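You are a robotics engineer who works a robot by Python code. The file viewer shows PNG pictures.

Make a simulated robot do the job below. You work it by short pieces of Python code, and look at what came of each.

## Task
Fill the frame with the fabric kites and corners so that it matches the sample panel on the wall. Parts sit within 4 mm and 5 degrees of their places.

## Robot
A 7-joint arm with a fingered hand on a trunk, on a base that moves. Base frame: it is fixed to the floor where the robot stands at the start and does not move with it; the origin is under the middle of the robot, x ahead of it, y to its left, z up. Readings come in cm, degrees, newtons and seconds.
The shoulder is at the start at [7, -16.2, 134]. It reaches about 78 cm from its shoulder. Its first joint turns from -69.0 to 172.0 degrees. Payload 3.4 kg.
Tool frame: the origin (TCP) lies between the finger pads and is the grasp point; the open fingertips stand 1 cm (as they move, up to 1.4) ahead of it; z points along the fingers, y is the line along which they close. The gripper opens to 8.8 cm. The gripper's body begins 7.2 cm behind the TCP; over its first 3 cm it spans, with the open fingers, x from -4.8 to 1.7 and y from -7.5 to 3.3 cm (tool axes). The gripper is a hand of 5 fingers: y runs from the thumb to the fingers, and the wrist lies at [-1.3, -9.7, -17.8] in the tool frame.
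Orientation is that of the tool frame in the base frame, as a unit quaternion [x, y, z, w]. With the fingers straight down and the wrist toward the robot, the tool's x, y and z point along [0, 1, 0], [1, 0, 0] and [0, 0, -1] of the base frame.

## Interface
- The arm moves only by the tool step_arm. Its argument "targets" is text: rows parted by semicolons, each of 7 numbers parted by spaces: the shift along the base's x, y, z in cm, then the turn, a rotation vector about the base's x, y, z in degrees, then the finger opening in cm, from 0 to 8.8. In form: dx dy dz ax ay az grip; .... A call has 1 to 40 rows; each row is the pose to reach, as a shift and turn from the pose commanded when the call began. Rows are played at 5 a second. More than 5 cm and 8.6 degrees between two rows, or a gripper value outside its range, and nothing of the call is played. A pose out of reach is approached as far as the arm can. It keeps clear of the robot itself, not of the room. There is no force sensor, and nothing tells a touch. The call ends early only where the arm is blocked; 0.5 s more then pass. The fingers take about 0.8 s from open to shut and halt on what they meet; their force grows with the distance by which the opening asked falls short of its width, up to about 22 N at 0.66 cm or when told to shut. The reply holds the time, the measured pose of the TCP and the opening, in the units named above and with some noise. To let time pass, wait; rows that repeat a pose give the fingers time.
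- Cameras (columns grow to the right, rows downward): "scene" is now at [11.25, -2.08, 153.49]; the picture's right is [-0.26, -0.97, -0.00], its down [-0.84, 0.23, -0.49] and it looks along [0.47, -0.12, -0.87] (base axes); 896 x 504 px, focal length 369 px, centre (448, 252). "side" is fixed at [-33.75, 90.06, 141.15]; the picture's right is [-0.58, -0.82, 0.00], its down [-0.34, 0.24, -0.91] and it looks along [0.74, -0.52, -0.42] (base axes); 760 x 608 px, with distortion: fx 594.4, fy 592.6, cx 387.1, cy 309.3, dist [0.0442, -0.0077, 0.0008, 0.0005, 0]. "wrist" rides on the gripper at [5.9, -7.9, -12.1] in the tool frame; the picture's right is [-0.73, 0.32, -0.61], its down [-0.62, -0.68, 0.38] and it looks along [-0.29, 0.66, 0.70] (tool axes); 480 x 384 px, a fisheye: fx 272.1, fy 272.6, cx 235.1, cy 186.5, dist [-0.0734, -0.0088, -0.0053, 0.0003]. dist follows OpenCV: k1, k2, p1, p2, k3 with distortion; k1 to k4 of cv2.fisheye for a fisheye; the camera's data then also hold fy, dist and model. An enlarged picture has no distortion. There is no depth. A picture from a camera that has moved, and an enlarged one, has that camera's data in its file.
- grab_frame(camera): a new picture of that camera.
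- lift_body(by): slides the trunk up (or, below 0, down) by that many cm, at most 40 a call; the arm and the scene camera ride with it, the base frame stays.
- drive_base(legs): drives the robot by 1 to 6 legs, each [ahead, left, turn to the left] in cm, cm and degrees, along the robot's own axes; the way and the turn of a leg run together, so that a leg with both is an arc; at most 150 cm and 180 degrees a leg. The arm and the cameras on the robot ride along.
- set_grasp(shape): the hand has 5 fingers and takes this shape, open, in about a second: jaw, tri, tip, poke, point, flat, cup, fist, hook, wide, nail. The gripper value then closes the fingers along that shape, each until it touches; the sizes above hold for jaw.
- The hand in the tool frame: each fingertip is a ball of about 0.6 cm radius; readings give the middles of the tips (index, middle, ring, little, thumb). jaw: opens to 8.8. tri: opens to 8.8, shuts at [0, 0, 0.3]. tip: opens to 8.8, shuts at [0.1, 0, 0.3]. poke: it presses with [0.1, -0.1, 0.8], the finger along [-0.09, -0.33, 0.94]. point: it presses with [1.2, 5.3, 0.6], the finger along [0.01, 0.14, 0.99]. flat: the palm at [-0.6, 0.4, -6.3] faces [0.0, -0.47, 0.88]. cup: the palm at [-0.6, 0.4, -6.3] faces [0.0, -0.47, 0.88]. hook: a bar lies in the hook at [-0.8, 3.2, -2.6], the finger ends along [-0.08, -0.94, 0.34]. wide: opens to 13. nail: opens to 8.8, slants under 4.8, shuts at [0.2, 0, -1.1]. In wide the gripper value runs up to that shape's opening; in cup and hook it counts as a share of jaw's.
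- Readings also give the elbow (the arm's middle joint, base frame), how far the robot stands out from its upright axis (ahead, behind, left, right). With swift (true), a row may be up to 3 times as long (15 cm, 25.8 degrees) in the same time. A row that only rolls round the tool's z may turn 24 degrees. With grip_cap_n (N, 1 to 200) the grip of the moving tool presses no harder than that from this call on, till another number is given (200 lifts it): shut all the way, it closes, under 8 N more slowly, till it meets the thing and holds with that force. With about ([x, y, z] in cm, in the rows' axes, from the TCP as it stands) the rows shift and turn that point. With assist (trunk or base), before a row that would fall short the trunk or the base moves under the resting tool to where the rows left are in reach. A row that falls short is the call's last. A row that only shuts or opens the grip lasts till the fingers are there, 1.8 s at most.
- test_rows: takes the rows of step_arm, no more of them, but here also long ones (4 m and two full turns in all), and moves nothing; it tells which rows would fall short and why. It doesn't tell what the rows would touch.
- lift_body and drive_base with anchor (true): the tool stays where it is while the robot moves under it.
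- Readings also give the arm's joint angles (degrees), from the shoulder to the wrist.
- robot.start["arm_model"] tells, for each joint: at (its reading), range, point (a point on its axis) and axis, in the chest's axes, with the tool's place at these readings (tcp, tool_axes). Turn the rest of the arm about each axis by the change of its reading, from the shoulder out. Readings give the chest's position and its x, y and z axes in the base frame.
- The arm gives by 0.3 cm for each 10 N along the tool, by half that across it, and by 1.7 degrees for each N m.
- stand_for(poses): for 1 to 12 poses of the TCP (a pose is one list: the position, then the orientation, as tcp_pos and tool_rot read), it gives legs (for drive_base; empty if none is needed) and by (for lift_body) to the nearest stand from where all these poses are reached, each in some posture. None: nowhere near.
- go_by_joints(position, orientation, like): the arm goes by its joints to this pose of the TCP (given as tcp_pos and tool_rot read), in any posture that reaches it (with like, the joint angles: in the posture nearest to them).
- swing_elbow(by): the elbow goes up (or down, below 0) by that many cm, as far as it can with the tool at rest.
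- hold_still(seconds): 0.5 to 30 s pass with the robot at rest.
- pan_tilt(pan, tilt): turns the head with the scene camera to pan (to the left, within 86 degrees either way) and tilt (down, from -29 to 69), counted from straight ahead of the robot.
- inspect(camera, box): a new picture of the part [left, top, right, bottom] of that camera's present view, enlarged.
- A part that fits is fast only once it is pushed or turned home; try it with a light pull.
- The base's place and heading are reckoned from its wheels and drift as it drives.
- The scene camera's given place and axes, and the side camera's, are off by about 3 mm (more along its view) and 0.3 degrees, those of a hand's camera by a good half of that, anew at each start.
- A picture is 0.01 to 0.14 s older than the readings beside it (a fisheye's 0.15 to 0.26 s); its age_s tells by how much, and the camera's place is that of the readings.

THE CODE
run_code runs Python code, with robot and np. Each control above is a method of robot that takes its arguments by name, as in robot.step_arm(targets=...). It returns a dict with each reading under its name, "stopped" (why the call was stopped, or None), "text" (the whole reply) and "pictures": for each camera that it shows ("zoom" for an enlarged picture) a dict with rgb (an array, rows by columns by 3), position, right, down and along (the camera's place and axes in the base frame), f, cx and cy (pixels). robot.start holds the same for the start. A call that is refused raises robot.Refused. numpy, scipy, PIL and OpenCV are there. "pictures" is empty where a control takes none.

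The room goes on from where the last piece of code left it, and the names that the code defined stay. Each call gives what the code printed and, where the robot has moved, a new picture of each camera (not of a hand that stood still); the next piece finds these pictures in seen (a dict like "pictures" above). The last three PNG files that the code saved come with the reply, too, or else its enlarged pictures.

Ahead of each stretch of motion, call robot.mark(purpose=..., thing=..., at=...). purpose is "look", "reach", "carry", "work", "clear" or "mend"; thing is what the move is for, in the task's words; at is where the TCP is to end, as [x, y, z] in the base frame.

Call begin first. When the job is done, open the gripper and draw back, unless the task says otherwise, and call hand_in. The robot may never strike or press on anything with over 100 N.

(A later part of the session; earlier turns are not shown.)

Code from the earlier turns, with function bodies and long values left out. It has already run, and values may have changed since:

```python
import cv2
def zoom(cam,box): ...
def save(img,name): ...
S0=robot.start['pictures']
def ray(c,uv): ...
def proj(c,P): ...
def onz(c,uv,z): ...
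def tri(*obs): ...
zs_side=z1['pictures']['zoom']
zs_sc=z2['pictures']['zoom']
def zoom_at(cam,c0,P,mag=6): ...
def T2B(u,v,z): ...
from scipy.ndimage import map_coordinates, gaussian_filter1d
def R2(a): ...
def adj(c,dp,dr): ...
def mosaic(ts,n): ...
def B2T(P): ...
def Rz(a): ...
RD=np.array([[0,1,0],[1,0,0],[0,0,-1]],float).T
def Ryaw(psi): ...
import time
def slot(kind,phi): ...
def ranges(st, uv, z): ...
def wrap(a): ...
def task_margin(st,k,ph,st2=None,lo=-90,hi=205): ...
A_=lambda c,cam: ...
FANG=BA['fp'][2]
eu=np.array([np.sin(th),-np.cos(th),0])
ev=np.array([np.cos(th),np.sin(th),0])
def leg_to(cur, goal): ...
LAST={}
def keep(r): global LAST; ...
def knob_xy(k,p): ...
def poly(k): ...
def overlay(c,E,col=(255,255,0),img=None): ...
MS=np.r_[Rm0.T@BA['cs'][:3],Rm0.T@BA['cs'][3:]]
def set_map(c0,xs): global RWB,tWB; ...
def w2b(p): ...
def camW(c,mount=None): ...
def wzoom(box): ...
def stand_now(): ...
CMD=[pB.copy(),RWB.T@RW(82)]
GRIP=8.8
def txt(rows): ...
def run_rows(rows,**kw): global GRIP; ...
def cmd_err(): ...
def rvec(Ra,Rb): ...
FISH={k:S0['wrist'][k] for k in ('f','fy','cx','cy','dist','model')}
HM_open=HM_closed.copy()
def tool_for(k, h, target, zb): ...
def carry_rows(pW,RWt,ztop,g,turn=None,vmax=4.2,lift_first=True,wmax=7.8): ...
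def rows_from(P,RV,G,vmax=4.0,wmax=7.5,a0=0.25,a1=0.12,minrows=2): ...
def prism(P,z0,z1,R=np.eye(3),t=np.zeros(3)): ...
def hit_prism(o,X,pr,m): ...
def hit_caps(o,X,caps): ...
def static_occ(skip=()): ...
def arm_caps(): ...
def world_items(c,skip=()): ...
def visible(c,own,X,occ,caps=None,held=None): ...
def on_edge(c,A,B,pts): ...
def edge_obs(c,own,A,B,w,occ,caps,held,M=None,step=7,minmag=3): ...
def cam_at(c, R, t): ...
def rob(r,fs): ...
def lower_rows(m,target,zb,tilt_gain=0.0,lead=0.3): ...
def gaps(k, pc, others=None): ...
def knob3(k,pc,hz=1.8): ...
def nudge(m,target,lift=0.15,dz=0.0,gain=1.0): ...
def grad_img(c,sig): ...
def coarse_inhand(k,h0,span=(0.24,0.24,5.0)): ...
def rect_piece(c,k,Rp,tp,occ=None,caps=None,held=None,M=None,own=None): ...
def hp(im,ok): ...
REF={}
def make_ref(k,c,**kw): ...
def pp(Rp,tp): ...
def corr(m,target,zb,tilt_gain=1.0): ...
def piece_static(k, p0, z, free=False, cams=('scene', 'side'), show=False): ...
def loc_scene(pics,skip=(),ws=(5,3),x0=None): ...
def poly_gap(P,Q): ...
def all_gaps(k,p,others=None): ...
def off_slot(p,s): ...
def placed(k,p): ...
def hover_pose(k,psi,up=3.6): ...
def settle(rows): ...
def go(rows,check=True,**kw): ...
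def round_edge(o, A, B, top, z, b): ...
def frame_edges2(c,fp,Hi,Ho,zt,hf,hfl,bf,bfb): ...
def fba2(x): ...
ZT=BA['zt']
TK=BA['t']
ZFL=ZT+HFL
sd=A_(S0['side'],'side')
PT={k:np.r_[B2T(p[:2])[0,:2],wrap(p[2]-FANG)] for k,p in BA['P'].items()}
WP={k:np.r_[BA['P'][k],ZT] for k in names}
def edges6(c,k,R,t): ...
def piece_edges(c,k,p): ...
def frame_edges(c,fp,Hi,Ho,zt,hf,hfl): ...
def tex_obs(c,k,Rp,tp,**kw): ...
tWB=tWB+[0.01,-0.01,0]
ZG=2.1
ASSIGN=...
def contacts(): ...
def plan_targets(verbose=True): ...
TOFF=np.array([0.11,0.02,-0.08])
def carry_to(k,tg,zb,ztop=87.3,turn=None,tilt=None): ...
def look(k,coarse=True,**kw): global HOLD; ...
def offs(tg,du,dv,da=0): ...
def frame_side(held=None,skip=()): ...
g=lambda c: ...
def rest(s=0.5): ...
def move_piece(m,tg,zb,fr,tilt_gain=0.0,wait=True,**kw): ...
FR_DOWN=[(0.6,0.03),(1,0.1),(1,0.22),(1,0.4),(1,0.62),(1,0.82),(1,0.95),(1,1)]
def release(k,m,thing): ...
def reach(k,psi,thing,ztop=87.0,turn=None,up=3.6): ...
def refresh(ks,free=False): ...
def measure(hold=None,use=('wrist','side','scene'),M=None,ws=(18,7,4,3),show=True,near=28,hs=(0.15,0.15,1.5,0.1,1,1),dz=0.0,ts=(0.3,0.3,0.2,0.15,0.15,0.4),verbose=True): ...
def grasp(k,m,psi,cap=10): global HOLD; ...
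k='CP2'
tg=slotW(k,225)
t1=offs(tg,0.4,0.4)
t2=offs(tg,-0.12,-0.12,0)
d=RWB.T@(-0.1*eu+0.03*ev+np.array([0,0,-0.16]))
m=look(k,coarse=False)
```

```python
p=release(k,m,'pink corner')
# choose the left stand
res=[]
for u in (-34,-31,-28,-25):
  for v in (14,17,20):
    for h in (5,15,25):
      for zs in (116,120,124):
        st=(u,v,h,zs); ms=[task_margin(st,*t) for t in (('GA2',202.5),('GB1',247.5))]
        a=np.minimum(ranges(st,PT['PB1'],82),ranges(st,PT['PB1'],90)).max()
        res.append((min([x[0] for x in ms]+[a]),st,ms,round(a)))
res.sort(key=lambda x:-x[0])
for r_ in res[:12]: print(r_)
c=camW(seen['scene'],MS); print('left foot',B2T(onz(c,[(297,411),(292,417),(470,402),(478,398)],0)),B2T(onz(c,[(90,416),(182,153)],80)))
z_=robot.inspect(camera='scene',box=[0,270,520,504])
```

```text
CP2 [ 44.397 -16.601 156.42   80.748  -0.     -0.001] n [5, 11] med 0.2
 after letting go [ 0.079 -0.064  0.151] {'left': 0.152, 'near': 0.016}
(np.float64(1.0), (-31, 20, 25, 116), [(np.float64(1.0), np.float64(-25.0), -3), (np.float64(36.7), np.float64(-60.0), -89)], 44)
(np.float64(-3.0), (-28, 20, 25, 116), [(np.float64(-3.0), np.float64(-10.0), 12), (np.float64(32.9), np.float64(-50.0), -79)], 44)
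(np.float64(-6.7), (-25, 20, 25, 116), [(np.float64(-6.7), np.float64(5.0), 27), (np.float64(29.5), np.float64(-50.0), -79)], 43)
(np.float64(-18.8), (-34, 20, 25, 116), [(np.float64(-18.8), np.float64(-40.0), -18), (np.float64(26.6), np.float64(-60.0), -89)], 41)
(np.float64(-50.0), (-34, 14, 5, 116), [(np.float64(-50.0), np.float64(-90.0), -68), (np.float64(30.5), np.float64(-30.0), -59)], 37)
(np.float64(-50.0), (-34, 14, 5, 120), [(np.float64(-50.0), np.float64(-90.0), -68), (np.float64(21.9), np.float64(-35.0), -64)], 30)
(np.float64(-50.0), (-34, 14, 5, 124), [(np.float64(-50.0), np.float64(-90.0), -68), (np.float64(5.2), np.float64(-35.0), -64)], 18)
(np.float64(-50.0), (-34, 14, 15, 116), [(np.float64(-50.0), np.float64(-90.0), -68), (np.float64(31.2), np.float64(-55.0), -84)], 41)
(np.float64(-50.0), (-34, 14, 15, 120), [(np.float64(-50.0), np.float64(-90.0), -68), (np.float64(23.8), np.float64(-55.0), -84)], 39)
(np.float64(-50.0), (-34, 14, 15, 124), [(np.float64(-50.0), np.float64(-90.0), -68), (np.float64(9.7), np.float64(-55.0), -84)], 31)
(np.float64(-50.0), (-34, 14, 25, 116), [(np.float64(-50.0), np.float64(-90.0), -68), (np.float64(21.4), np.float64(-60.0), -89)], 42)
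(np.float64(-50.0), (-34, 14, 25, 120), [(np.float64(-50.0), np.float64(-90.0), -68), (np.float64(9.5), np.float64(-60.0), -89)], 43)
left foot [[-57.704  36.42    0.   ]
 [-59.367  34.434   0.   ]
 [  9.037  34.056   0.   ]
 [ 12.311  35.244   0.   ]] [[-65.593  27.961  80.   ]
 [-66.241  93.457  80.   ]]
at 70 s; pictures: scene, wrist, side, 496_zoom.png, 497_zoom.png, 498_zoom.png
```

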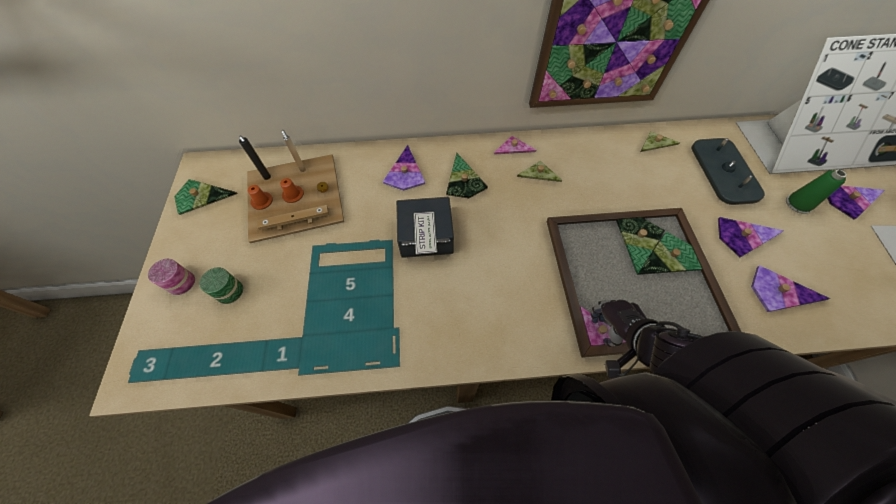

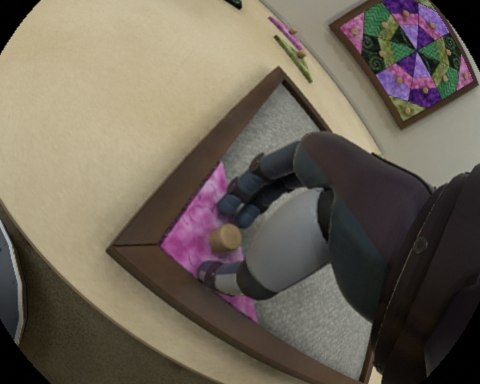

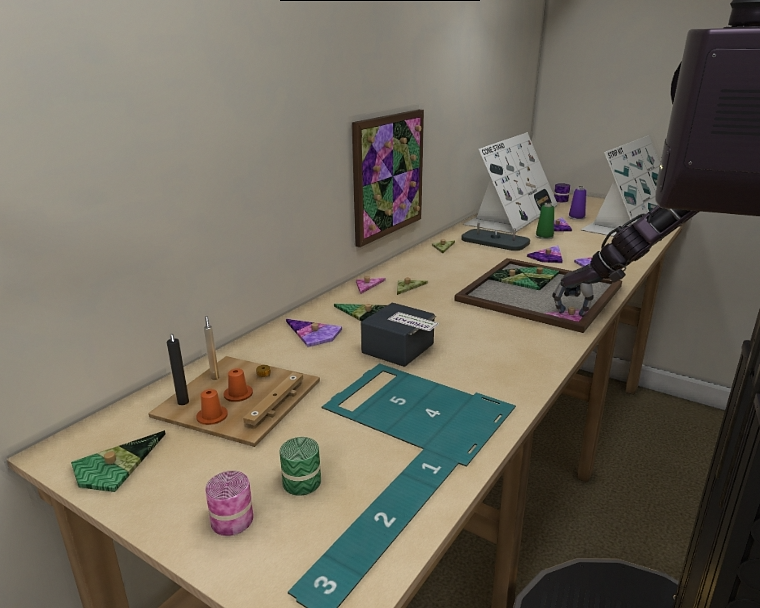

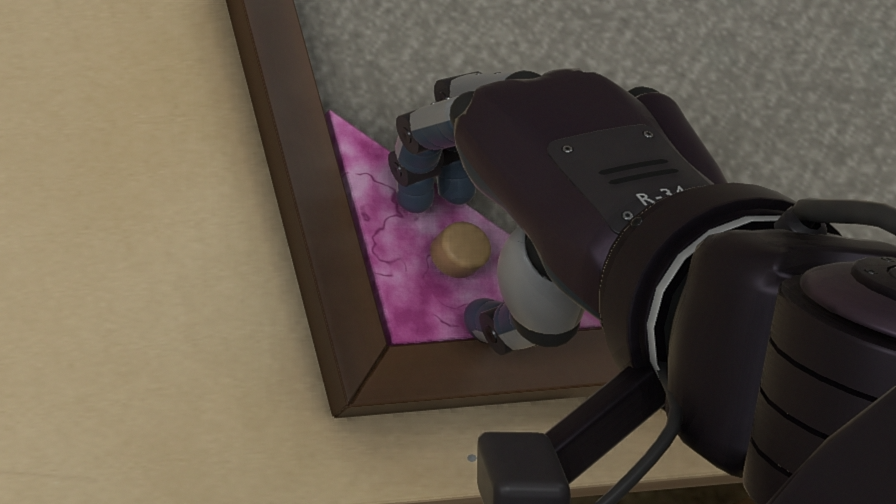

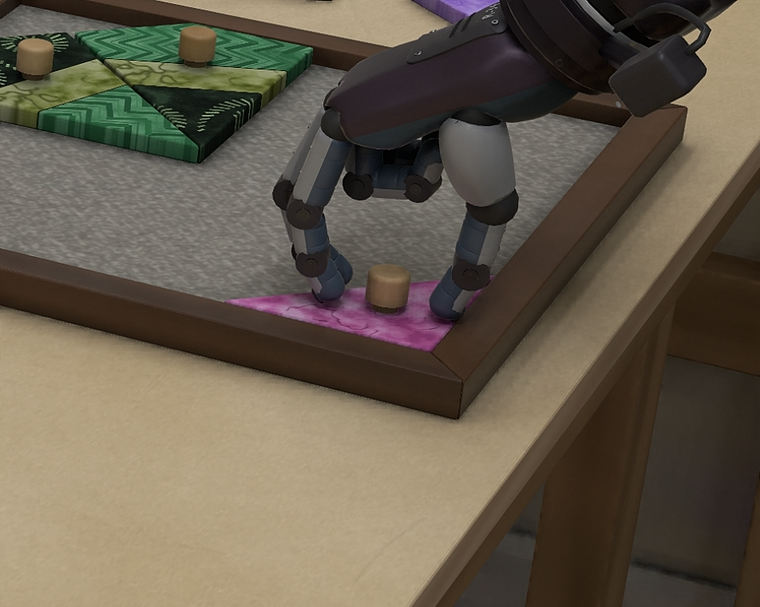

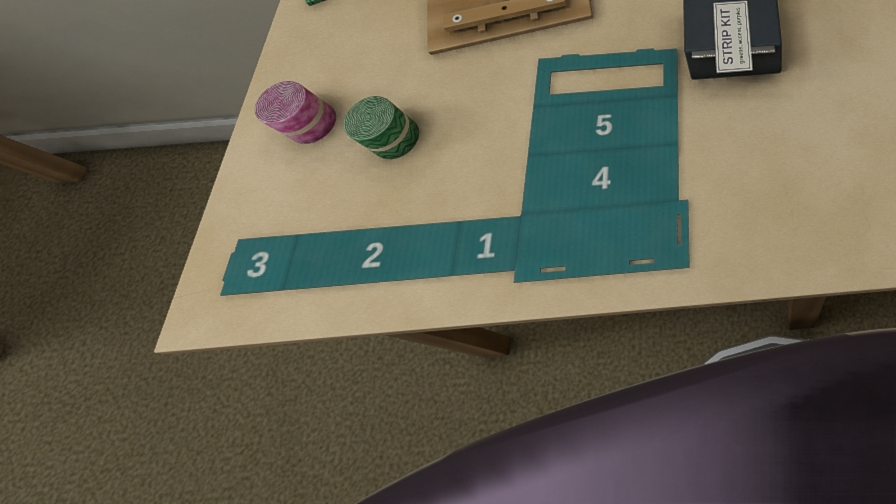

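```python
sc=A_(S0['scene'],'scene'); c_now=camW(seen['scene'],MS)
g4=A_(zoom('side',[570,120,700,250]),'side'); g5=A_(zoom('side',[455,120,585,250]),'side')
save(mosaic([g4['rgb'],g5['rgb']],2),'a.png')
for nm,a,b in [('card2 top left',(679,8),(603,151)),('card2 foot left',(671,134),(639,239)),('card2 base back left',(622,97),(580,229)),('card2 foot right',(772,92),(677,212)),('green cone',(582,67),(548,203)),('purple cone',(653,32),(580,186))]:
    P,e=tri((sc,a),(sd,b)); print(nm,B2T(P)[0],e)
for nm,a,b in [('card1 top left',(827,38),(479,149)),('card1 foot left',(775,172),(514,230)),('panel bottom left front',(531,107),(359,247)),('panel bottom right front',(655,99),(421,218))]:
    P,e=tri((c_now,a),(sd,b)); print(nm,B2T(P)[0],e)
print(B2T(tri((A_(zs_sc,'scene'),(295,472)),(A_(zs_side,'side'),(262,575)))[0]),B2T(tri((A_(zs_sc,'scene'),(355,386)),(A_(zs_side,'side'),(314,500)))[0]))
STS=[(u,v,h,zs) for u in (24,28,32,36,40,44,48,52,56) for v in (8,12,16,20,24) for h in (-15,0,15,30,45) for zs in (116,122,128,134,140)
     if min(np.hypot(u-8.6,max(33.5-v,0)),np.hypot(76-u,max(33.5-v,0)))>29]
print(len(STS))
LIM={'CP1':(-30,-15),'CO2':(-40,10),'PA2':(-90,-80)}
PS=np.arange(-90,190,10.); t_=time.time(); AP={}; BP={}; ROT={}
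for k in ('CP1','CO2','CO1','PA2','PA1','PB2'):
    s=slot(k,ASSIGN[k]); ROT[k]=wrap(s[2]-PT[k][2]); lo,hi=LIM.get(k,(-90,190))
    AP[k]=np.array([np.where((PS>=lo)&(PS<=hi),ranges(st,PT[k],84),-50) for st in STS])
    b=np.array([ranges(st,s,85) for st in STS]); BP[k]=np.array([np.interp(PS+ROT[k],PS,x,left=-50,right=-50) for x in b])
print(time.time()-t_,ROT)
```

```text
card2 top left [101.953  51.264 106.611] [0.219 0.219]
card2 foot left [100.617  36.025  80.745] [0.075 0.075]
card2 base back left [102.466  54.904  80.267] [0.338 0.338]
card2 foot right [137.408  30.31   81.478] [1.265 1.265]
green cone [88.765 62.461 91.28 ] [0.223 0.223]
purple cone [116.266  61.024  91.552] [0.075 0.075]
card1 top left [ 86.621  86.989 106.54 ] [0.08 0.08]
card1 foot left [87.891 72.64  80.83 ] [0.222 0.222]
panel bottom left front [27.354 92.865 88.553] [0.036 0.036]
panel bottom right front [59.933 92.681 88.786] [0.021 0.021]
[[26.894 92.223 88.822]] [[31.548 91.046 93.19 ]]
750
9.93892765045166 {'CP1': np.float64(-44.40294975222878), 'CO2': np.float64(36.05189677911187), 'CO1': np.float64(-121.45580842295675), 'PA2': np.float64(-31.7842184703984), 'PA1': np.float64(155.82353983239364), 'PB2': np.float64(-51.32565254581823)}
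at 70 s; pictures: a.png
```

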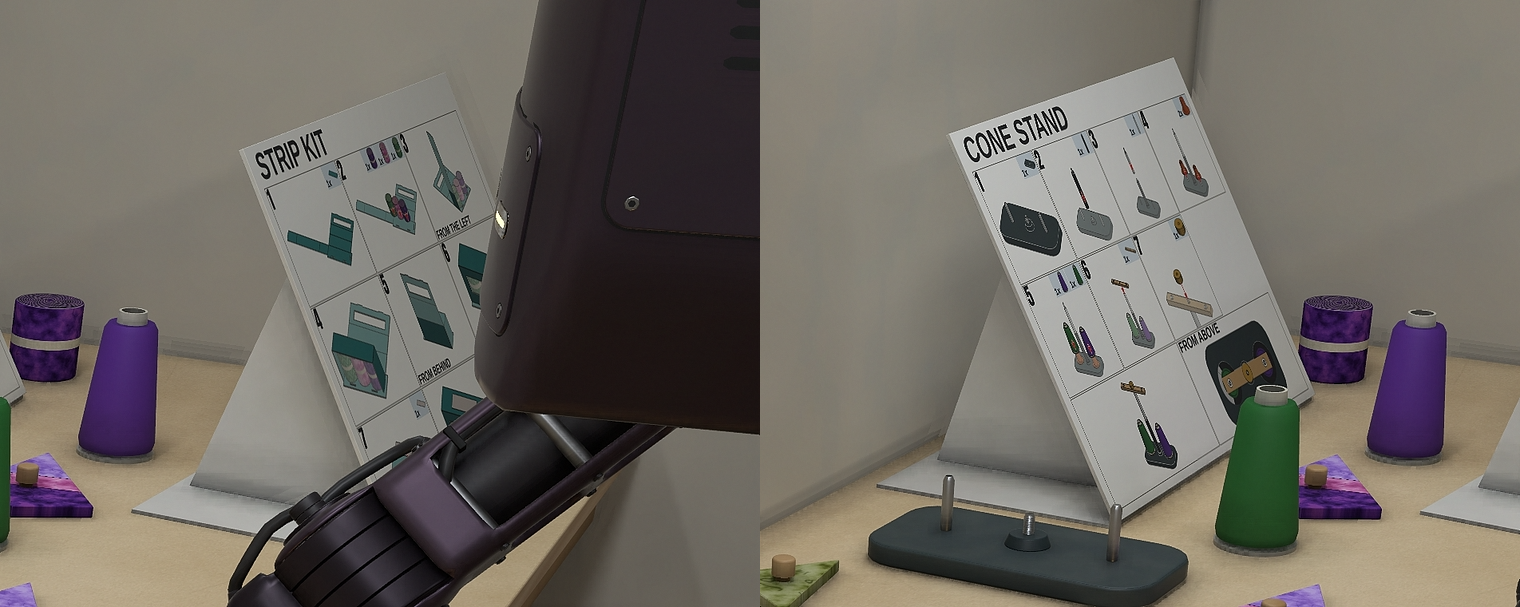

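```python
ASSIGN['PA2']=337.5; ASSIGN['PA1']=157.5
LIM={'CP1':(-30,0),'CO2':(-40,20),'PA2':(-90,-80)}
for k in ('CP1','CO2','CO1','PA2','PA1','PB2'):
    s=slot(k,ASSIGN[k]); ROT[k]=wrap(s[2]-PT[k][2]); lo,hi=LIM.get(k,(-90,190))
    AP[k]=np.array([np.where((PS>=lo)&(PS<=hi),ranges(st,PT[k],84),-50) for st in STS])
    b=np.array([ranges(st,s,85) for st in STS]); BP[k]=np.array([np.interp(PS+ROT[k],PS,x,left=-50,right=-50) for x in b])
SA=np.array(STS,float); dist=np.hypot(SA[:,None,0]-SA[None,:,0],SA[:,None,1]-SA[None,:,1]); dh=abs(SA[:,None,2]-SA[None,:,2]); dz=abs(SA[:,None,3]-SA[None,:,3])
MV=((dist+dh)>0)*(1+dist/25+dh/60)+(dz>0)*(0.6+dz/30)
def search(need):
    KS=list(AP); FM={k:np.minimum(AP[k][:,None,:],BP[k][None,:,:]).max(2) for k in KS}
    PEN={k:np.where(FM[k]>=need,MV+0.03*np.maximum(0,28-FM[k]),1e3) for k in KS}
    pre={'PB2':['CO2'],'PA1':['PB2'],'PA2':['CO1']}
    best={frozenset():(np.hypot(SA[:,0],SA[:,1]-5)/40+(SA[:,3]!=134)*0.6,None)}
    for n in range(6):
        for S in [s for s in best if len(s)==n]:
            c0=best[S][0]; M0=c0[:,None]+MV; a0=M0.argmin(0); c1=M0.min(0)
            for k in KS:
                if k in S or not all(p in S for p in pre.get(k,[])): continue
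                M1=c1[:,None]+PEN[k]; a1=M1.argmin(0); c2=M1.min(0); S2=S|{k}
                tr=[(k,a1[j],a0[a1[j]]) for j in range(len(c2))]
                if S2 not in best: best[S2]=(c2,tr)
                else:
                    o,t=best[S2]; best[S2]=(np.minimum(o,c2),[tr[j] if c2[j]<o[j] else t[j] for j in range(len(c2))])
    S=frozenset(KS); j=best[S][0].argmin(); print('need',need,'cost',best[S][0][j]); out=[]
    while S:
        k,s1,s0=best[S][1][j]; mm=np.minimum(AP[k][s1],BP[k][j]); out.append((k,STS[s1],STS[j],PS[mm.argmax()],round(PS[mm.argmax()]+ROT[k]),round(mm.max()))); S=S-{k}; j=s0
    for o in out[::-1]: print('  ',o)
for need in (8,14,20): search(need)
```

```text
need 8 cost 3.715958167623432
   ('CP1', (36, 24, 45, 134), (36, 24, 45, 134), np.float64(0.0), -44, 13)
   ('CO1', (36, 24, 45, 134), (44, 24, 30, 134), np.float64(130.0), 9, 13)
   ('CO2', (44, 24, 30, 134), (44, 24, 30, 134), np.float64(20.0), 56, 30)
   ('PA2', (44, 24, 30, 134), (44, 24, 30, 134), np.float64(-80.0), 68, 20)
   ('PB2', (44, 24, 30, 134), (44, 24, 30, 134), np.float64(180.0), 129, 37)
   ('PA1', (44, 24, 30, 134), (44, 24, 30, 134), np.float64(130.0), 106, 29)
need 14 cost 4.716835506730529
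   ('CO2', (36, 24, 45, 134), (36, 24, 45, 134), np.float64(20.0), 56, 26)
   ('CP1', (36, 24, 45, 134), (36, 24, 45, 140), np.float64(0.0), -44, 20)
   ('CO1', (36, 24, 45, 140), (48, 24, 15, 140), np.float64(100.0), -21, 17)
   ('PA2', (48, 24, 15, 140), (48, 24, 15, 140), np.float64(-80.0), 68, 19)
   ('PB2', (48, 24, 15, 140), (48, 24, 15, 140), np.float64(120.0), 69, 44)
   ('PA1', (48, 24, 15, 140), (48, 24, 15, 140), np.float64(100.0), 76, 39)
need 20 cost 5.80178127666479
   ('CP1', (36, 20, 45, 134), (36, 20, 45, 140), np.float64(0.0), -44, 21)
   ('CO2', (36, 20, 45, 134), (36, 20, 45, 134), np.float64(-10.0), 26, 26)
   ('CO1', (36, 20, 45, 134), (48, 24, -15, 134), np.float64(100.0), -21, 20)
   ('PA2', (48, 24, -15, 134), (48, 24, -15, 134), np.float64(-80.0), 68, 26)
   ('PB2', (48, 24, -15, 134), (48, 24, -15, 134), np.float64(130.0), 79, 29)
   ('PA1', (48, 24, -15, 134), (48, 24, -15, 134), np.float64(100.0), 76, 23)
at 70 s; pictures: none, as the robot has not moved
```

```python
g6=A_(zoom('side',[600,300,760,608]),'side'); save(np.clip(g6['rgb'].astype(float)*2.2,0,255).astype(np.uint8),'a.png')
print({a:(b if a!='rgb' else b.shape) for a,b in g6.items()})
def sil(c,rows):
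    g=c['rgb'].astype(float); out=[]
    for y in rows:
        s=gaussian_filter1d(g[y,:,0]-g[y,:,2],1.5); x=len(s)-1
        while x>0 and not (s[x]>14 or g[y,x].mean()>70): x-=1
        out.append((x,y))
    return out
a=sil(S0['side'],[450,500,550]); b=sil(seen['side'],[380,450,500,540]); print(a,b)
def plan_line(uv,pose):
    d=ray(sd,uv); o=np.array(sd['position']); return R2(-pose[2])@(o[:2]-pose[:2]),d[:,:2]@R2(-pose[2]).T
st=stand_now(); pn=np.r_[T2B(st[0],st[1],0)[:2],st[2]+FANG+90]
o1,d1=plan_line(a,np.array([0,0.3,0.])); o2,d2=plan_line(b,pn)
for i in range(3): t=np.linalg.solve(np.c_[d1[i],-d2[i+1]],o2-o1); print(o1+t[0]*d1[i])
w_=wzoom([0,150,130,384]); save(np.clip(w_['rgb'].astype(float)*1.5,0,255).astype(np.uint8),'b.png')
```

```text
{'position': array([-33.76 ,  90.063, 141.19 ]), 'right': array([-0.575, -0.818, -0.004]), 'down': array([-0.343,  0.245, -0.907]), 'along': array([ 0.743, -0.52 , -0.421]), 'f': 1186.6, 'cx': -7.4, 'cy': 18.6, 'age_s': 0.097, 'rgb': (607, 760, 3)}
[(729, 450), (715, 500), (701, 550)] [(732, 380), (714, 450), (700, 500), (690, 540)]
[-2.527  4.295]
[-2.5    4.133]
[-2.567  4.305]
at 70 s; pictures: a.png, b.png
```

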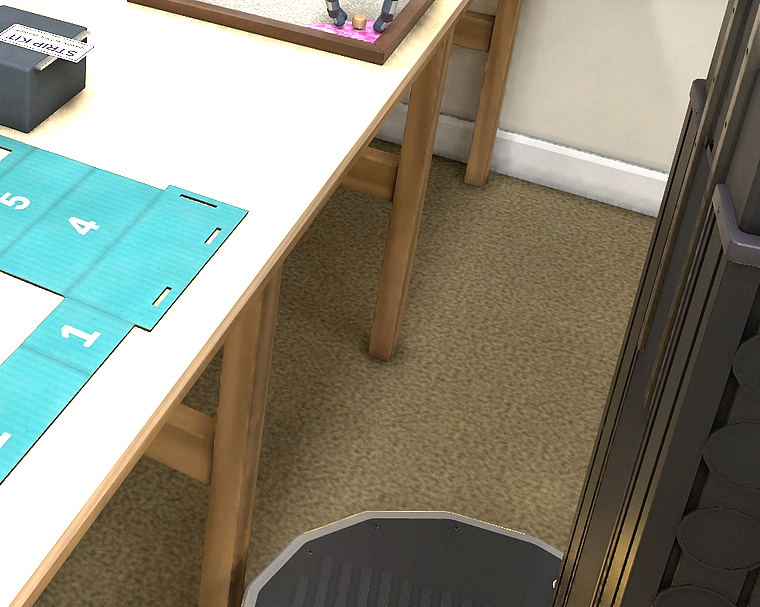

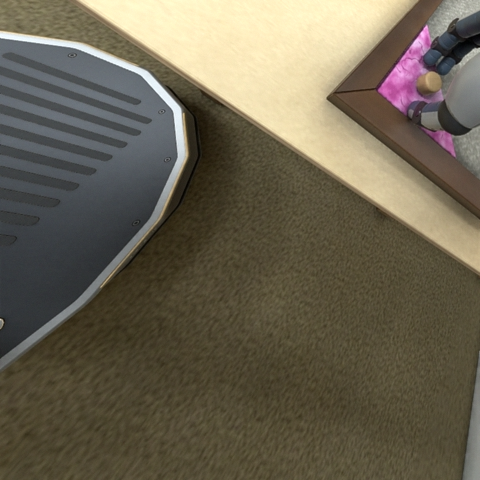

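```python
print([o2+d*(-10-o2[1])/d[1] for d in d2])
PS=np.arange(-90,190,5.)
def clear_ok(u,v,h):
    col=v+max(-5*np.cos(np.radians(h))+s*10.5*np.sin(np.radians(h)) for s in (1,-1))
    return col<23.7 and min(np.hypot(u-8.6,max(33.5-v,0)),np.hypot(76-u,max(33.5-v,0)))>29.6
def pickm(st,k,lo,hi): 
    a=np.minimum(ranges(st,PT[k],82),ranges(st,PT[k],88)); a[(PS<lo)|(PS>hi)]=-50; return round(a.max()),PS[a.argmax()]
res=[]
for u in (33,36,39,42):
  for v in (18,20,22,24):
    for h in (25,35,45):
      if not clear_ok(u,v,h): continue
      for zs in (131,134,137):
        st=(u,v,h,zs); ms=[task_margin(st,'CP1',45,lo=-30,hi=5),task_margin(st,'CO2',135,lo=-40,hi=20),pickm(st,'CO1',95,125)]
        res.append((float(min(x[0] for x in ms)),st,[tuple(map(float,x)) for x in ms]))
res.sort(key=lambda x:-x[0])
for r_ in res[:8]: print(r_)
res=[]
for u in (42,45,48):
  for v in (16,19,22,24):
    for h in (-10,0,10,20):
      if not clear_ok(u,v,h): continue
      for zs in (131,134,137):
        st=(u,v,h,zs); b=np.minimum(ranges(st,slot('CO',315),83),ranges(st,slot('CO',315),88)); b[(PS<-25)|(PS>5)]=-50
        ms=[(b.max().round(),PS[b.argmax()]),task_margin(st,'PA2',337.5,lo=-90,hi=-80),task_margin(st,'PB2',112.5,hi=130),task_margin(st,'PA1',157.5,hi=130)]
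        res.append((float(min(x[0] for x in ms)),st,[tuple(map(float,x)) for x in ms]))
res.sort(key=lambda x:-x[0])
for r_ in res[:10]: print(r_)
```

```text
[array([ -4.952, -10.   ]), array([ -5.145, -10.   ]), array([ -5.079, -10.   ]), array([ -5.193, -10.   ])]
(12.9, (36, 18, 45, 131), [(12.9, 5.0, -39.0), (13.1, 0.0, 36.0), (20.0, 95.0)])
(9.2, (36, 20, 35, 131), [(9.2, 5.0, -39.0), (15.3, 15.0, 51.0), (22.0, 95.0)])
(-1.7, (39, 18, 45, 131), [(-1.7, 5.0, -39.0), (15.7, 10.0, 46.0), (18.0, 95.0)])
(-50.0, (36, 18, 25, 131), [(-50.0, -90.0, -134.0), (12.3, -10.0, 26.0), (-50.0, -90.0)])
(-50.0, (36, 18, 25, 134), [(-50.0, -90.0, -134.0), (-50.0, -90.0, -54.0), (-50.0, -90.0)])
(-50.0, (36, 18, 25, 137), [(-50.0, -90.0, -134.0), (-50.0, -90.0, -54.0), (-50.0, -90.0)])
(-50.0, (36, 18, 35, 131), [(-50.0, -90.0, -134.0), (14.4, -5.0, 31.0), (5.0, 95.0)])
(-50.0, (36, 18, 35, 134), [(-50.0, -90.0, -134.0), (2.1, -25.0, 11.0), (-50.0, -90.0)])
(15.8, (48, 22, 10, 137), [(20.0, 5.0), (15.8, -80.0, 68.0), (34.0, 125.0, 74.0), (34.4, 100.0, 76.0)])
(15.6, (48, 22, -10, 134), [(17.0, -25.0), (15.6, -80.0, 68.0), (30.3, 110.0, 59.0), (25.2, 95.0, 71.0)])
(15.1, (48, 22, 20, 137), [(16.0, 5.0), (15.1, -80.0, 68.0), (33.9, 130.0, 79.0), (34.7, 115.0, 91.0)])
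(13.0, (45, 24, -10, 134), [(15.0, -25.0), (13.0, -80.0, 68.0), (31.1, 110.0, 59.0), (27.9, 115.0, 91.0)])
(12.5, (48, 19, 10, 134), [(15.0, -15.0), (12.5, -80.0, 68.0), (31.9, 130.0, 79.0), (35.8, 100.0, 76.0)])
(12.3, (48, 22, 0, 134), [(16.0, -20.0), (12.3, -80.0, 68.0), (29.7, 130.0, 79.0), (30.0, 110.0, 86.0)])
(12.1, (45, 22, 0, 134), [(15.0, -25.0), (12.1, -80.0, 68.0), (33.2, 120.0, 69.0), (32.6, 100.0, 76.0)])
(12.0, (48, 19, -10, 131), [(12.0, -25.0), (13.5, -80.0, 68.0), (30.2, 110.0, 59.0), (26.8, 105.0, 81.0)])
(11.2, (48, 19, 0, 134), [(16.0, -20.0), (11.2, -80.0, 68.0), (33.0, 115.0, 64.0), (30.2, 90.0, 66.0)])
(10.3, (45, 24, 0, 134), [(14.0, -15.0), (10.3, -80.0, 68.0), (30.8, 120.0, 69.0), (31.7, 105.0, 81.0)])
at 70 s; pictures: none, as the robot has not moved
```

```python
def emu(seq):
    hd=LAST['robot x, y, heading'][2]; cp=np.array(LAST['chest position']); rows=[]; prev=None
    for st,uv,z,psi in seq:
        u,v,h,zs=st; d=R2(-(90+h))@(np.array(uv[:2])-[u,v]); p=cp+Rz(hd)@np.r_[d,z-zs]; a=psi-h
        if prev is None: y=CMD[1][:,1]; prev=wrap(np.degrees(np.arctan2(y[1],y[0]))-hd); pp_=CMD[0]
        n=int(abs(a-prev)//100)+1
        for i in range(1,n+1): rows.append([*(pp_+(p-pp_)*i/n-CMD[0]),*rvec(Ryaw(hd+prev+(a-prev)*i/n),CMD[1]),GRIP])
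        prev=a; pp_=p
    t=robot.test_rows(targets=txt(rows))['text']; return len(rows),t.split('\nfingertips')[0]
def S_(k): return slot(k,ASSIGN[k])
for M1 in ((36,19,40),(36,20,35),(36,18,45)):
  lo,hi=(*M1,128),(*M1,138)
  seq=[(lo,PT['CO2'],88,5),(lo,PT['CO2'],82,5),(lo,PT['CO2'],87,5),(lo,S_('CO2'),87,41),(lo,S_('CO2'),82.8,41),(lo,S_('CO2'),87,41),(lo,PT['CP1'],87,0),(lo,PT['CP1'],82,0),(hi,S_('CP1'),88,-44),(hi,S_('CP1'),82.8,-44),(hi,S_('CP1'),88,-44),(hi,PT['CO1'],96,110),(lo,PT['CO1'],82,110)]
  print(M1,emu(seq))
```

```text
(36, 19, 40) (14, 'every row is in reach')
(36, 20, 35) (14, 'every row is in reach')
(36, 18, 45) (14, 'every row is in reach')
at 70 s; pictures: scene, wrist, side
```

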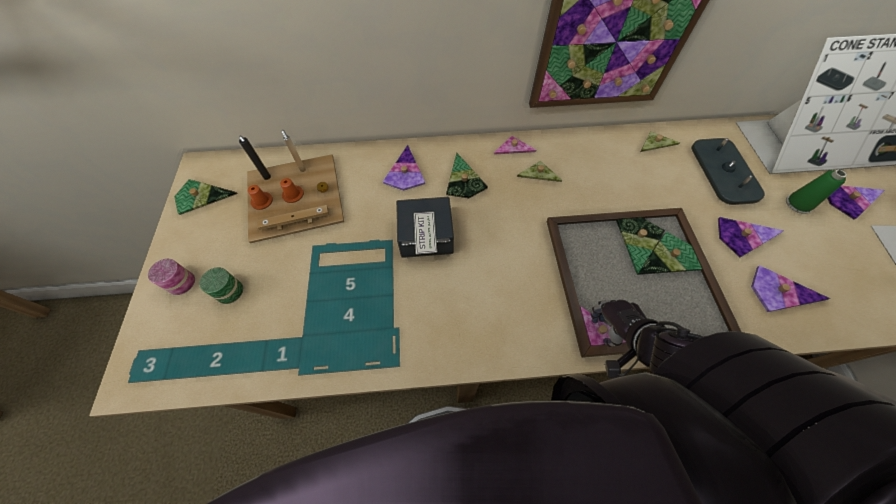

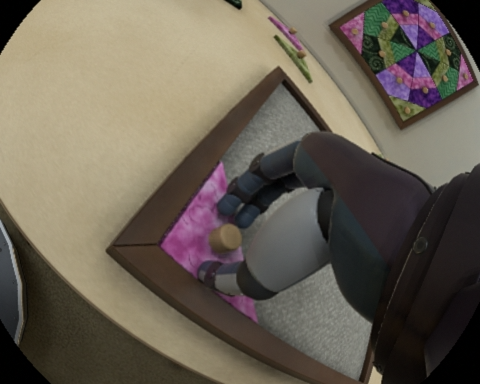

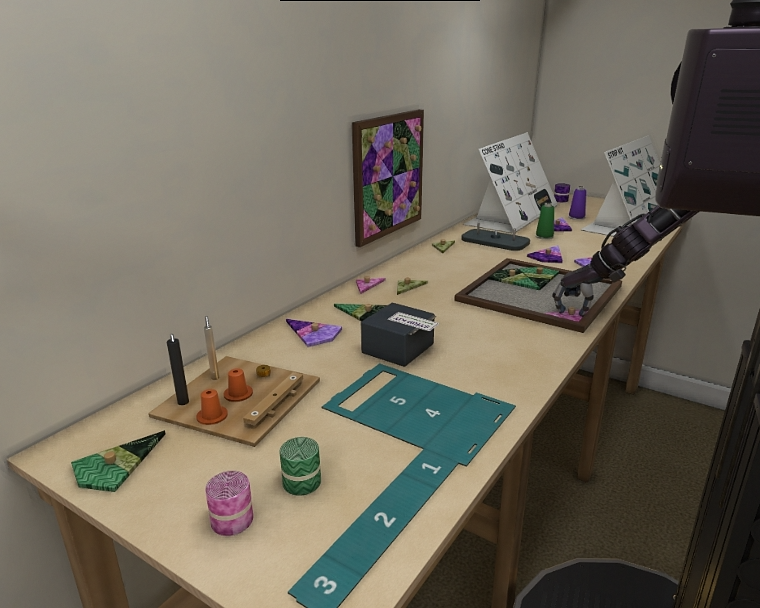

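```python
for M1 in ((36,20,35),(36,20,40)):
  for zs in (130,132,134):
    lo=hi=(*M1,zs)
    seq=[(lo,PT['CO2'],88,5),(lo,PT['CO2'],82,5),(lo,PT['CO2'],87,5),(lo,S_('CO2'),87,41),(lo,S_('CO2'),82.8,41),(lo,S_('CO2'),87,41),(lo,PT['CP1'],87,0),(lo,PT['CP1'],82,0),(hi,S_('CP1'),88,-44),(hi,S_('CP1'),82.8,-44),(hi,S_('CP1'),88,-44),(hi,PT['CO1'],88,110),(lo,PT['CO1'],82,110)]
    print(M1,zs,emu(seq))
def cmd_rel():
    x,y,h=LAST['robot x, y, heading']; return Rz(-h)@(CMD[0]-[x,y,0]),Rz(-h)@CMD[1]
def drive_to(way):
    # way: list of (u,v,heading left of v)
    pr,Rr=cmd_rel(); st=stand_now(); cur=np.r_[T2B(st[0],st[1],0)[:2],st[2]+FANG+90]; legs=[]
    for u,v,h in way:
        g=np.r_[T2B(u,v,0)[:2],h+FANG+90]; legs.append(leg_to(cur,g)); cur=g
    print(legs); r=keep(robot.drive_base(legs=legs)); x,y,h=r['robot x, y, heading']
    CMD[0]=Rz(h)@pr+[x,y,0]; CMD[1]=Rz(h)@Rr; print(r['t'],r['robot x, y, heading'],'err',*cmd_err()); return r
def lift(by):
    r=keep(robot.lift_body(by=by)); CMD[0]=CMD[0]+[0,0,by]; print(r['t'],r['chest position'],'err',*cmd_err()); return r
def relocate(skip=(),pts=None):
    global RWB,tWB
    c0=camW(robot.grab_frame(camera='scene')['pictures']['scene'],MS)
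    x=loc_scene([c0],skip,ws=(9,6,4,2.5),x0=np.zeros(6)); ca=adj(c0,x[:3],x[3:])
    pics=[camW(zoom_at('scene',ca,P,3),MS) for P in pts]
    x=loc_scene(pics,skip,ws=(6,3),x0=x)
    o=np.array(c0['position']); Rn=Rz(x[5]); tWB=o+[x[0],x[1],0]+Rn@(tWB-o); RWB=Rn@RWB
    print('stand',np.array(stand_now())); c=camW(robot.grab_frame(camera='scene')['pictures']['scene'],MS)
    save(overlay(c,[e[1:] for e in world_items(c,skip)]),'loc.png')
run_rows(np.array([[0,0,z,0,0,0,g] for z,g in ((0.6,2.8),(2.2,2.8),(4.8,3.0),(7.2,3.2),(8.6,3.2),(9,3.2))]))
refresh(['CP2'],free=True)
```

```text
(36, 20, 35) 130 (14, 'would fall short: row 9, 11, 12 (row 9: joint 3, 6 at its end (1 is at the shoulder); short by 4.8 cm and 5.0 degrees; another posture of the arm reaches the last pose; with assist the robot looks for a place from which the rows are in reach)')
(36, 20, 35) 132 (14, 'would fall short: row 14 (row 14: the arm is stretched; short by 0.8 cm and 0.0 degrees; the last pose is in reach with the trunk moved by -10.0 cm; with assist the robot looks for a place from which the rows are in reach)')
(36, 20, 35) 134 (14, 'would fall short: row 8, 14 (row 8: the arm is stretched; short by 1.4 cm and 0.0 degrees; the last pose is in reach with the trunk moved by -15.0 cm; with assist the robot looks for a place from which the rows are in reach)')
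(36, 20, 40) 130 (14, 'would fall short: row 9, 11, 12 (row 9: joint 3, 6 at its end (1 is at the shoulder); short by 3.6 cm and 4.0 degrees; another posture of the arm reaches the last pose; with assist the robot looks for a place from which the rows are in reach)')
(36, 20, 40) 132 (14, 'every row is in reach')
(36, 20, 40) 134 (14, 'would fall short: row 14 (row 14: the arm is stretched; short by 1.4 cm and 0.0 degrees; the last pose is in reach with the trunk moved by -10.0 cm; with assist the robot looks for a place from which the rows are in reach)')
CP2 [ 44.397 -16.611 156.33   80.743  -0.049   0.003] n [17, 33] med 0.17
CP2 [ 0.087 -0.068  0.061] {'left': 0.169, 'near': 0.016}
at 71 s; pictures: scene, wrist, side, 516_zoom.png, 518_zoom.png, 519_zoom.png
```

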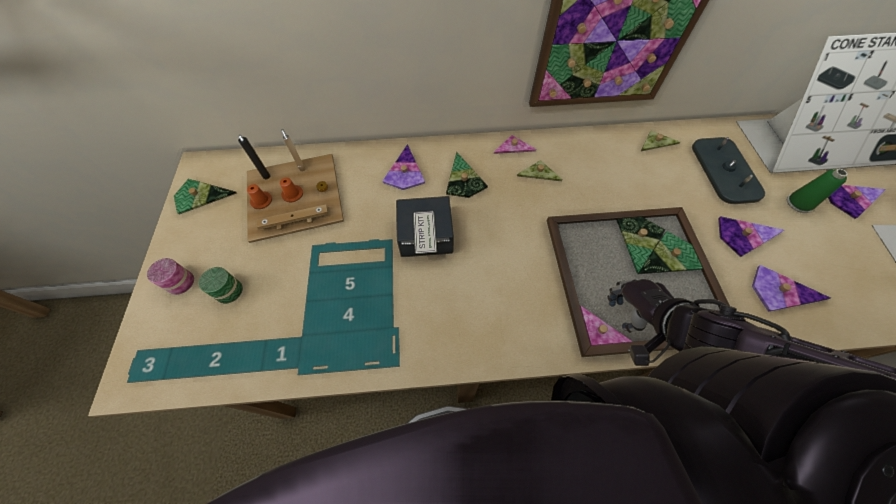

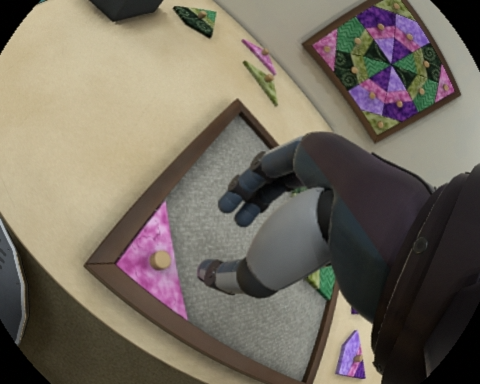

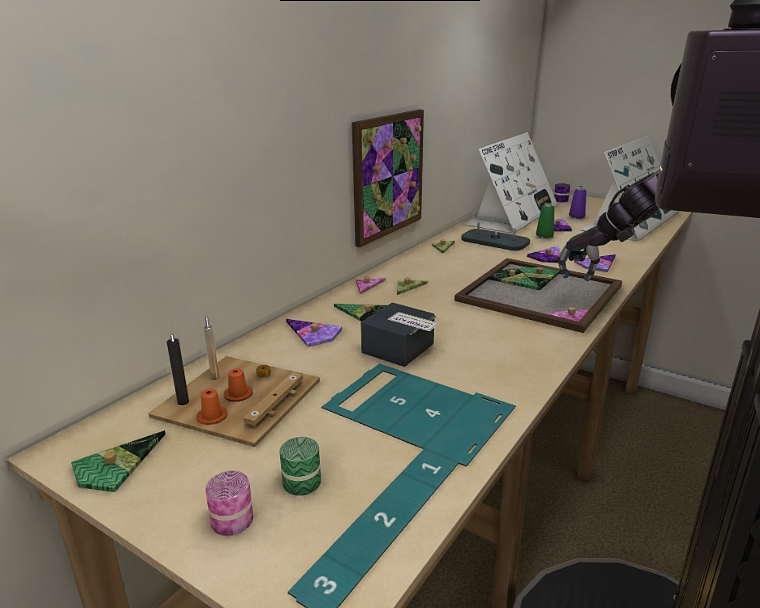

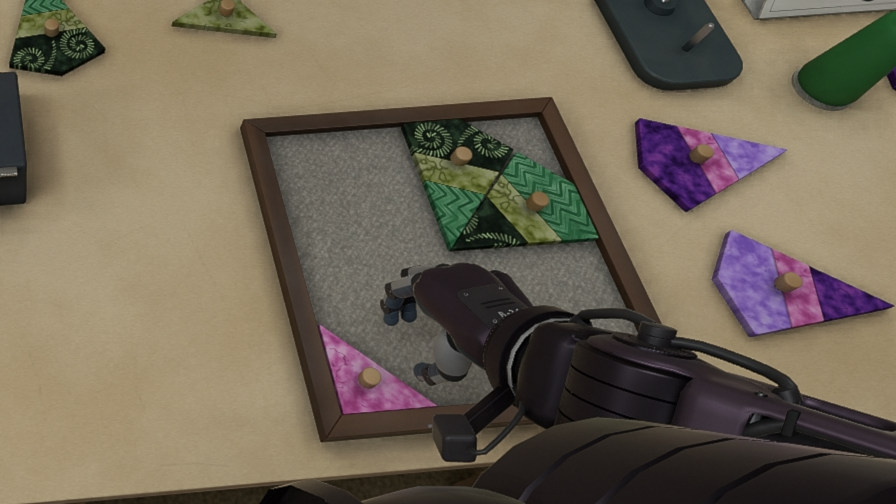

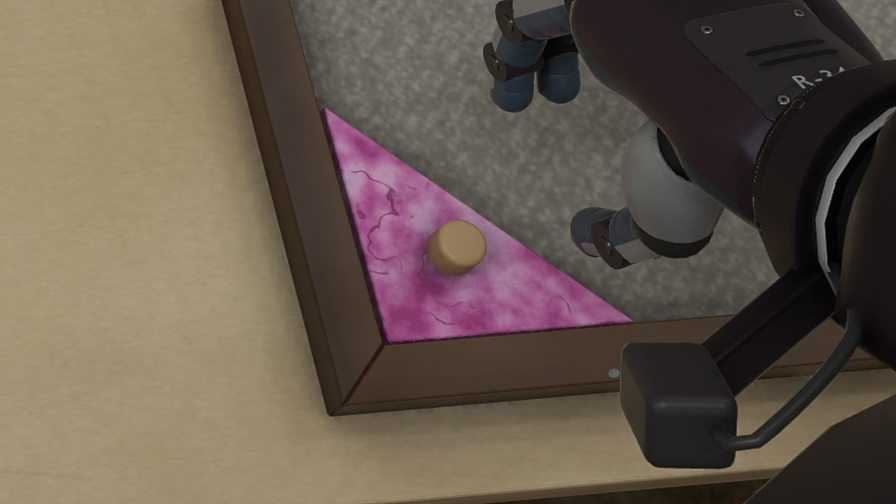

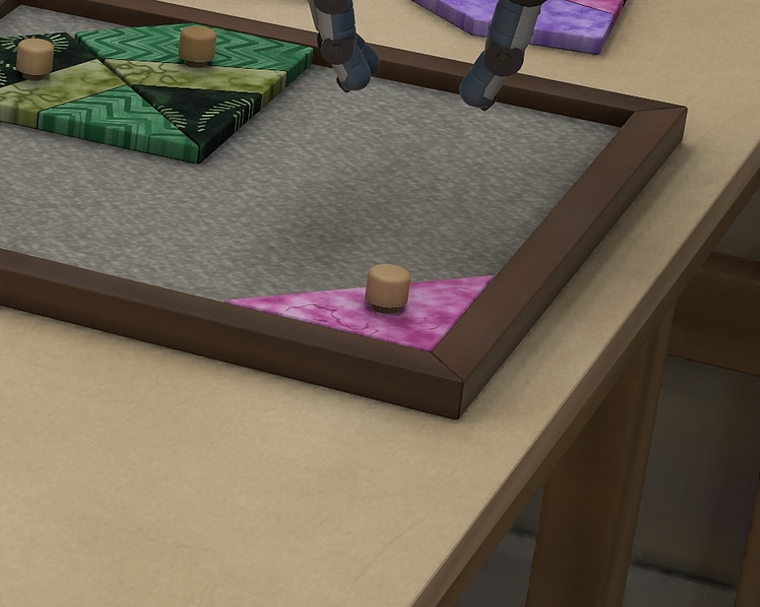

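```python
refresh(['GB2','GA1'])
k='CO2'; robot.mark(purpose='reach',thing='olive corner',at=[float(x) for x in w2b([*knob_xy(k,WP[k]),ZT+ZG])])
drive_to([(22,4.5,12),(36,19.8,40)])
relocate(pts=[T2B(18,80,81),T2B(-5,78,81),T2B(35,62,81),T2B(60,82,81),T2B(-55,78,81)])
```

```text
GB2 [ 68.977 -23.202 179.603  80.746  -0.006   0.003] n [100, 87] med 0.22
GA1 [ 65.946 -30.009 133.272  80.746  -0.01   -0.002] n [88, 77] med 0.19
GB2 [-0.094 -0.001  0.834] {'far': 0.058, 'GA1': 0.064}
GA1 [-0.058 -0.087 -0.497] {'right': 0.127, 'GB2': 0.064}
[[-4.32, -21.65, 1.66], [7.69, -19.48, 28.0]]
75.0 [31.51, -25.55, 63.4] err [-0.05   0.246 -0.164] [ 0.094 -0.119  0.122]
head camera [ 0.38  -0.295 -0.017 -0.033  0.015 -1.058] n 158 med 0.18 inl 0.87
head camera [ 0.455 -0.303  0.027 -0.001  0.061 -1.031] n 886 med 0.17 inl 0.88
stand [ 35.666  20.072  40.265 133.76 ]
at 75 s; pictures: scene, wrist, side, loc.png
```

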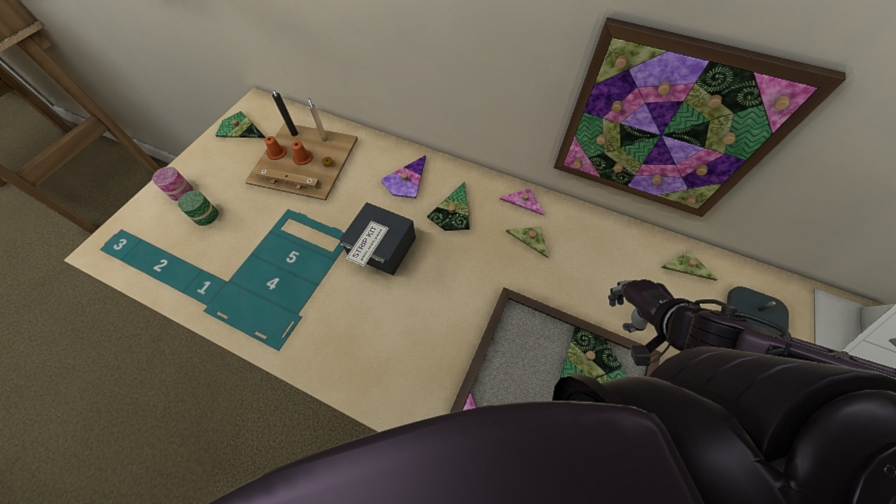

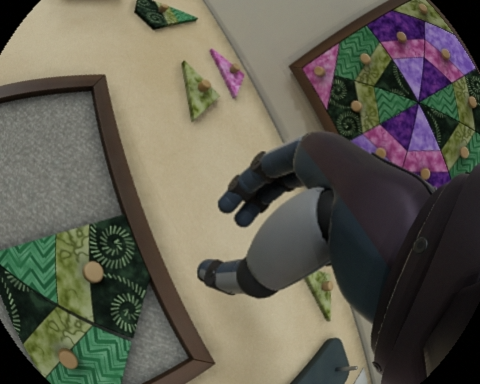

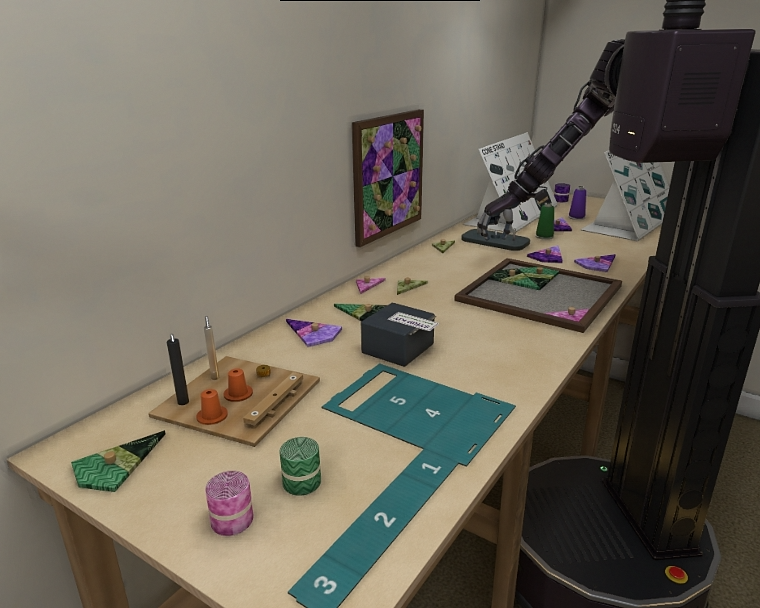

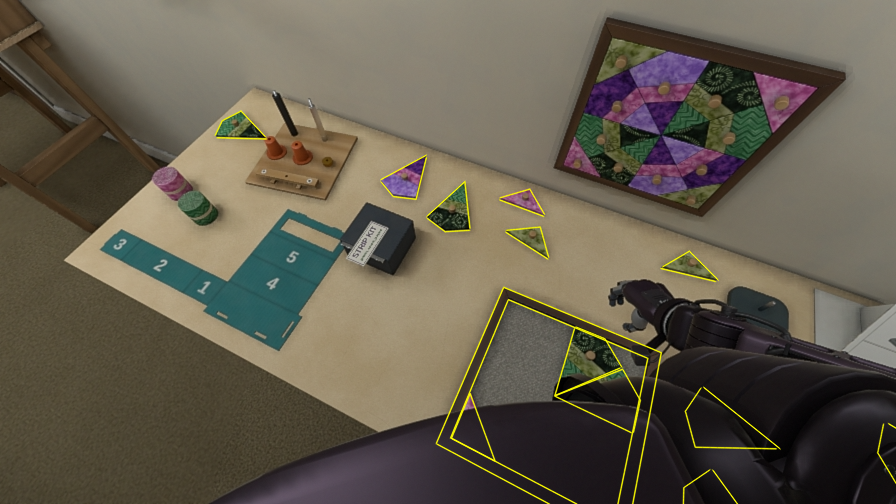

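```python
def better_ref(k,m):
    R=m['R']@RD.T; p=WP[k]; Rp,tp=Rz(p[2]),np.r_[p[:2],p[3]]; cf=cam_at(FISH,R,m['p'])
    uv=proj(cf,np.c_[poly(k),np.full(len(poly(k)),TK)]@Rp.T+tp); lo=uv.min(0).clip(0)-3; hi=np.minimum(uv.max(0),[480,384])+3; s=max(hi-lo)
    l=np.clip((lo+hi)/2-s/2,0,np.array([480,384])-s); c=cam_at(wzoom([l[0],l[1],l[0]+s,l[1]+s]),R,m['p'])
    im,ok=rect_piece(c,k,Rp,tp,occ=static_occ(),M=HM_open); h1=hp(im,ok); h0,ok0,im0=REF[k]
    w=cv2.GaussianBlur(cv2.erode(ok,np.ones((7,7),np.uint8)).astype(np.float32),(0,0),2)[...,None]; w=np.where(ok0[...,None]>0,w,ok[...,None])
    REF[k]=((w*h1+(1-w)*h0).astype(np.float32),ok|ok0,(w*im+(1-w)*im0).astype(np.uint8))
def reach(k,psi,thing,ztop=87.0,turn=None,up=3.6,mark=True):
    pH,RH=hover_pose(k,psi,up)
    if mark: robot.mark(purpose='reach',thing=thing,at=[float(x) for x in w2b(pH-[0,0,up])])
    rows=carry_rows(pH-TOFF,RH,ztop,3.2,turn=turn); print(len(rows),'rows')
    if go(rows):
        rest(); m=measure(None,use=('wrist',)); print(' ok',m['ok'])
        if m['ok']: better_ref(k,m)
        return m
lift(-3)
PSI=5; m=reach('CO2',PSI,'olive corner',mark=False); save(REF['CO2'][2],'ref.png')
```

```text
76.0 [31.55, -25.9, 130.75] err [-0.15   0.386 -0.044] [ 0.094 -0.119  0.122]
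14 rows
t 79.8 tcp [102.0, -23.89, 85.58] grip 3.14 q [-3.9, 73.9, -34.6, 58.4, 80.2, -12.7, 19.9] err [-0.179  0.266 -0.137] [-0.138  0.216  0.374]
 fit: wr/world/edge n219 0.26 84%;
 tool - commanded [ 0.052  0.02  -0.087 -0.068  0.005  0.279] in hand 
 ok True
at 80 s; pictures: scene, wrist, side, m.png, ref.png
```

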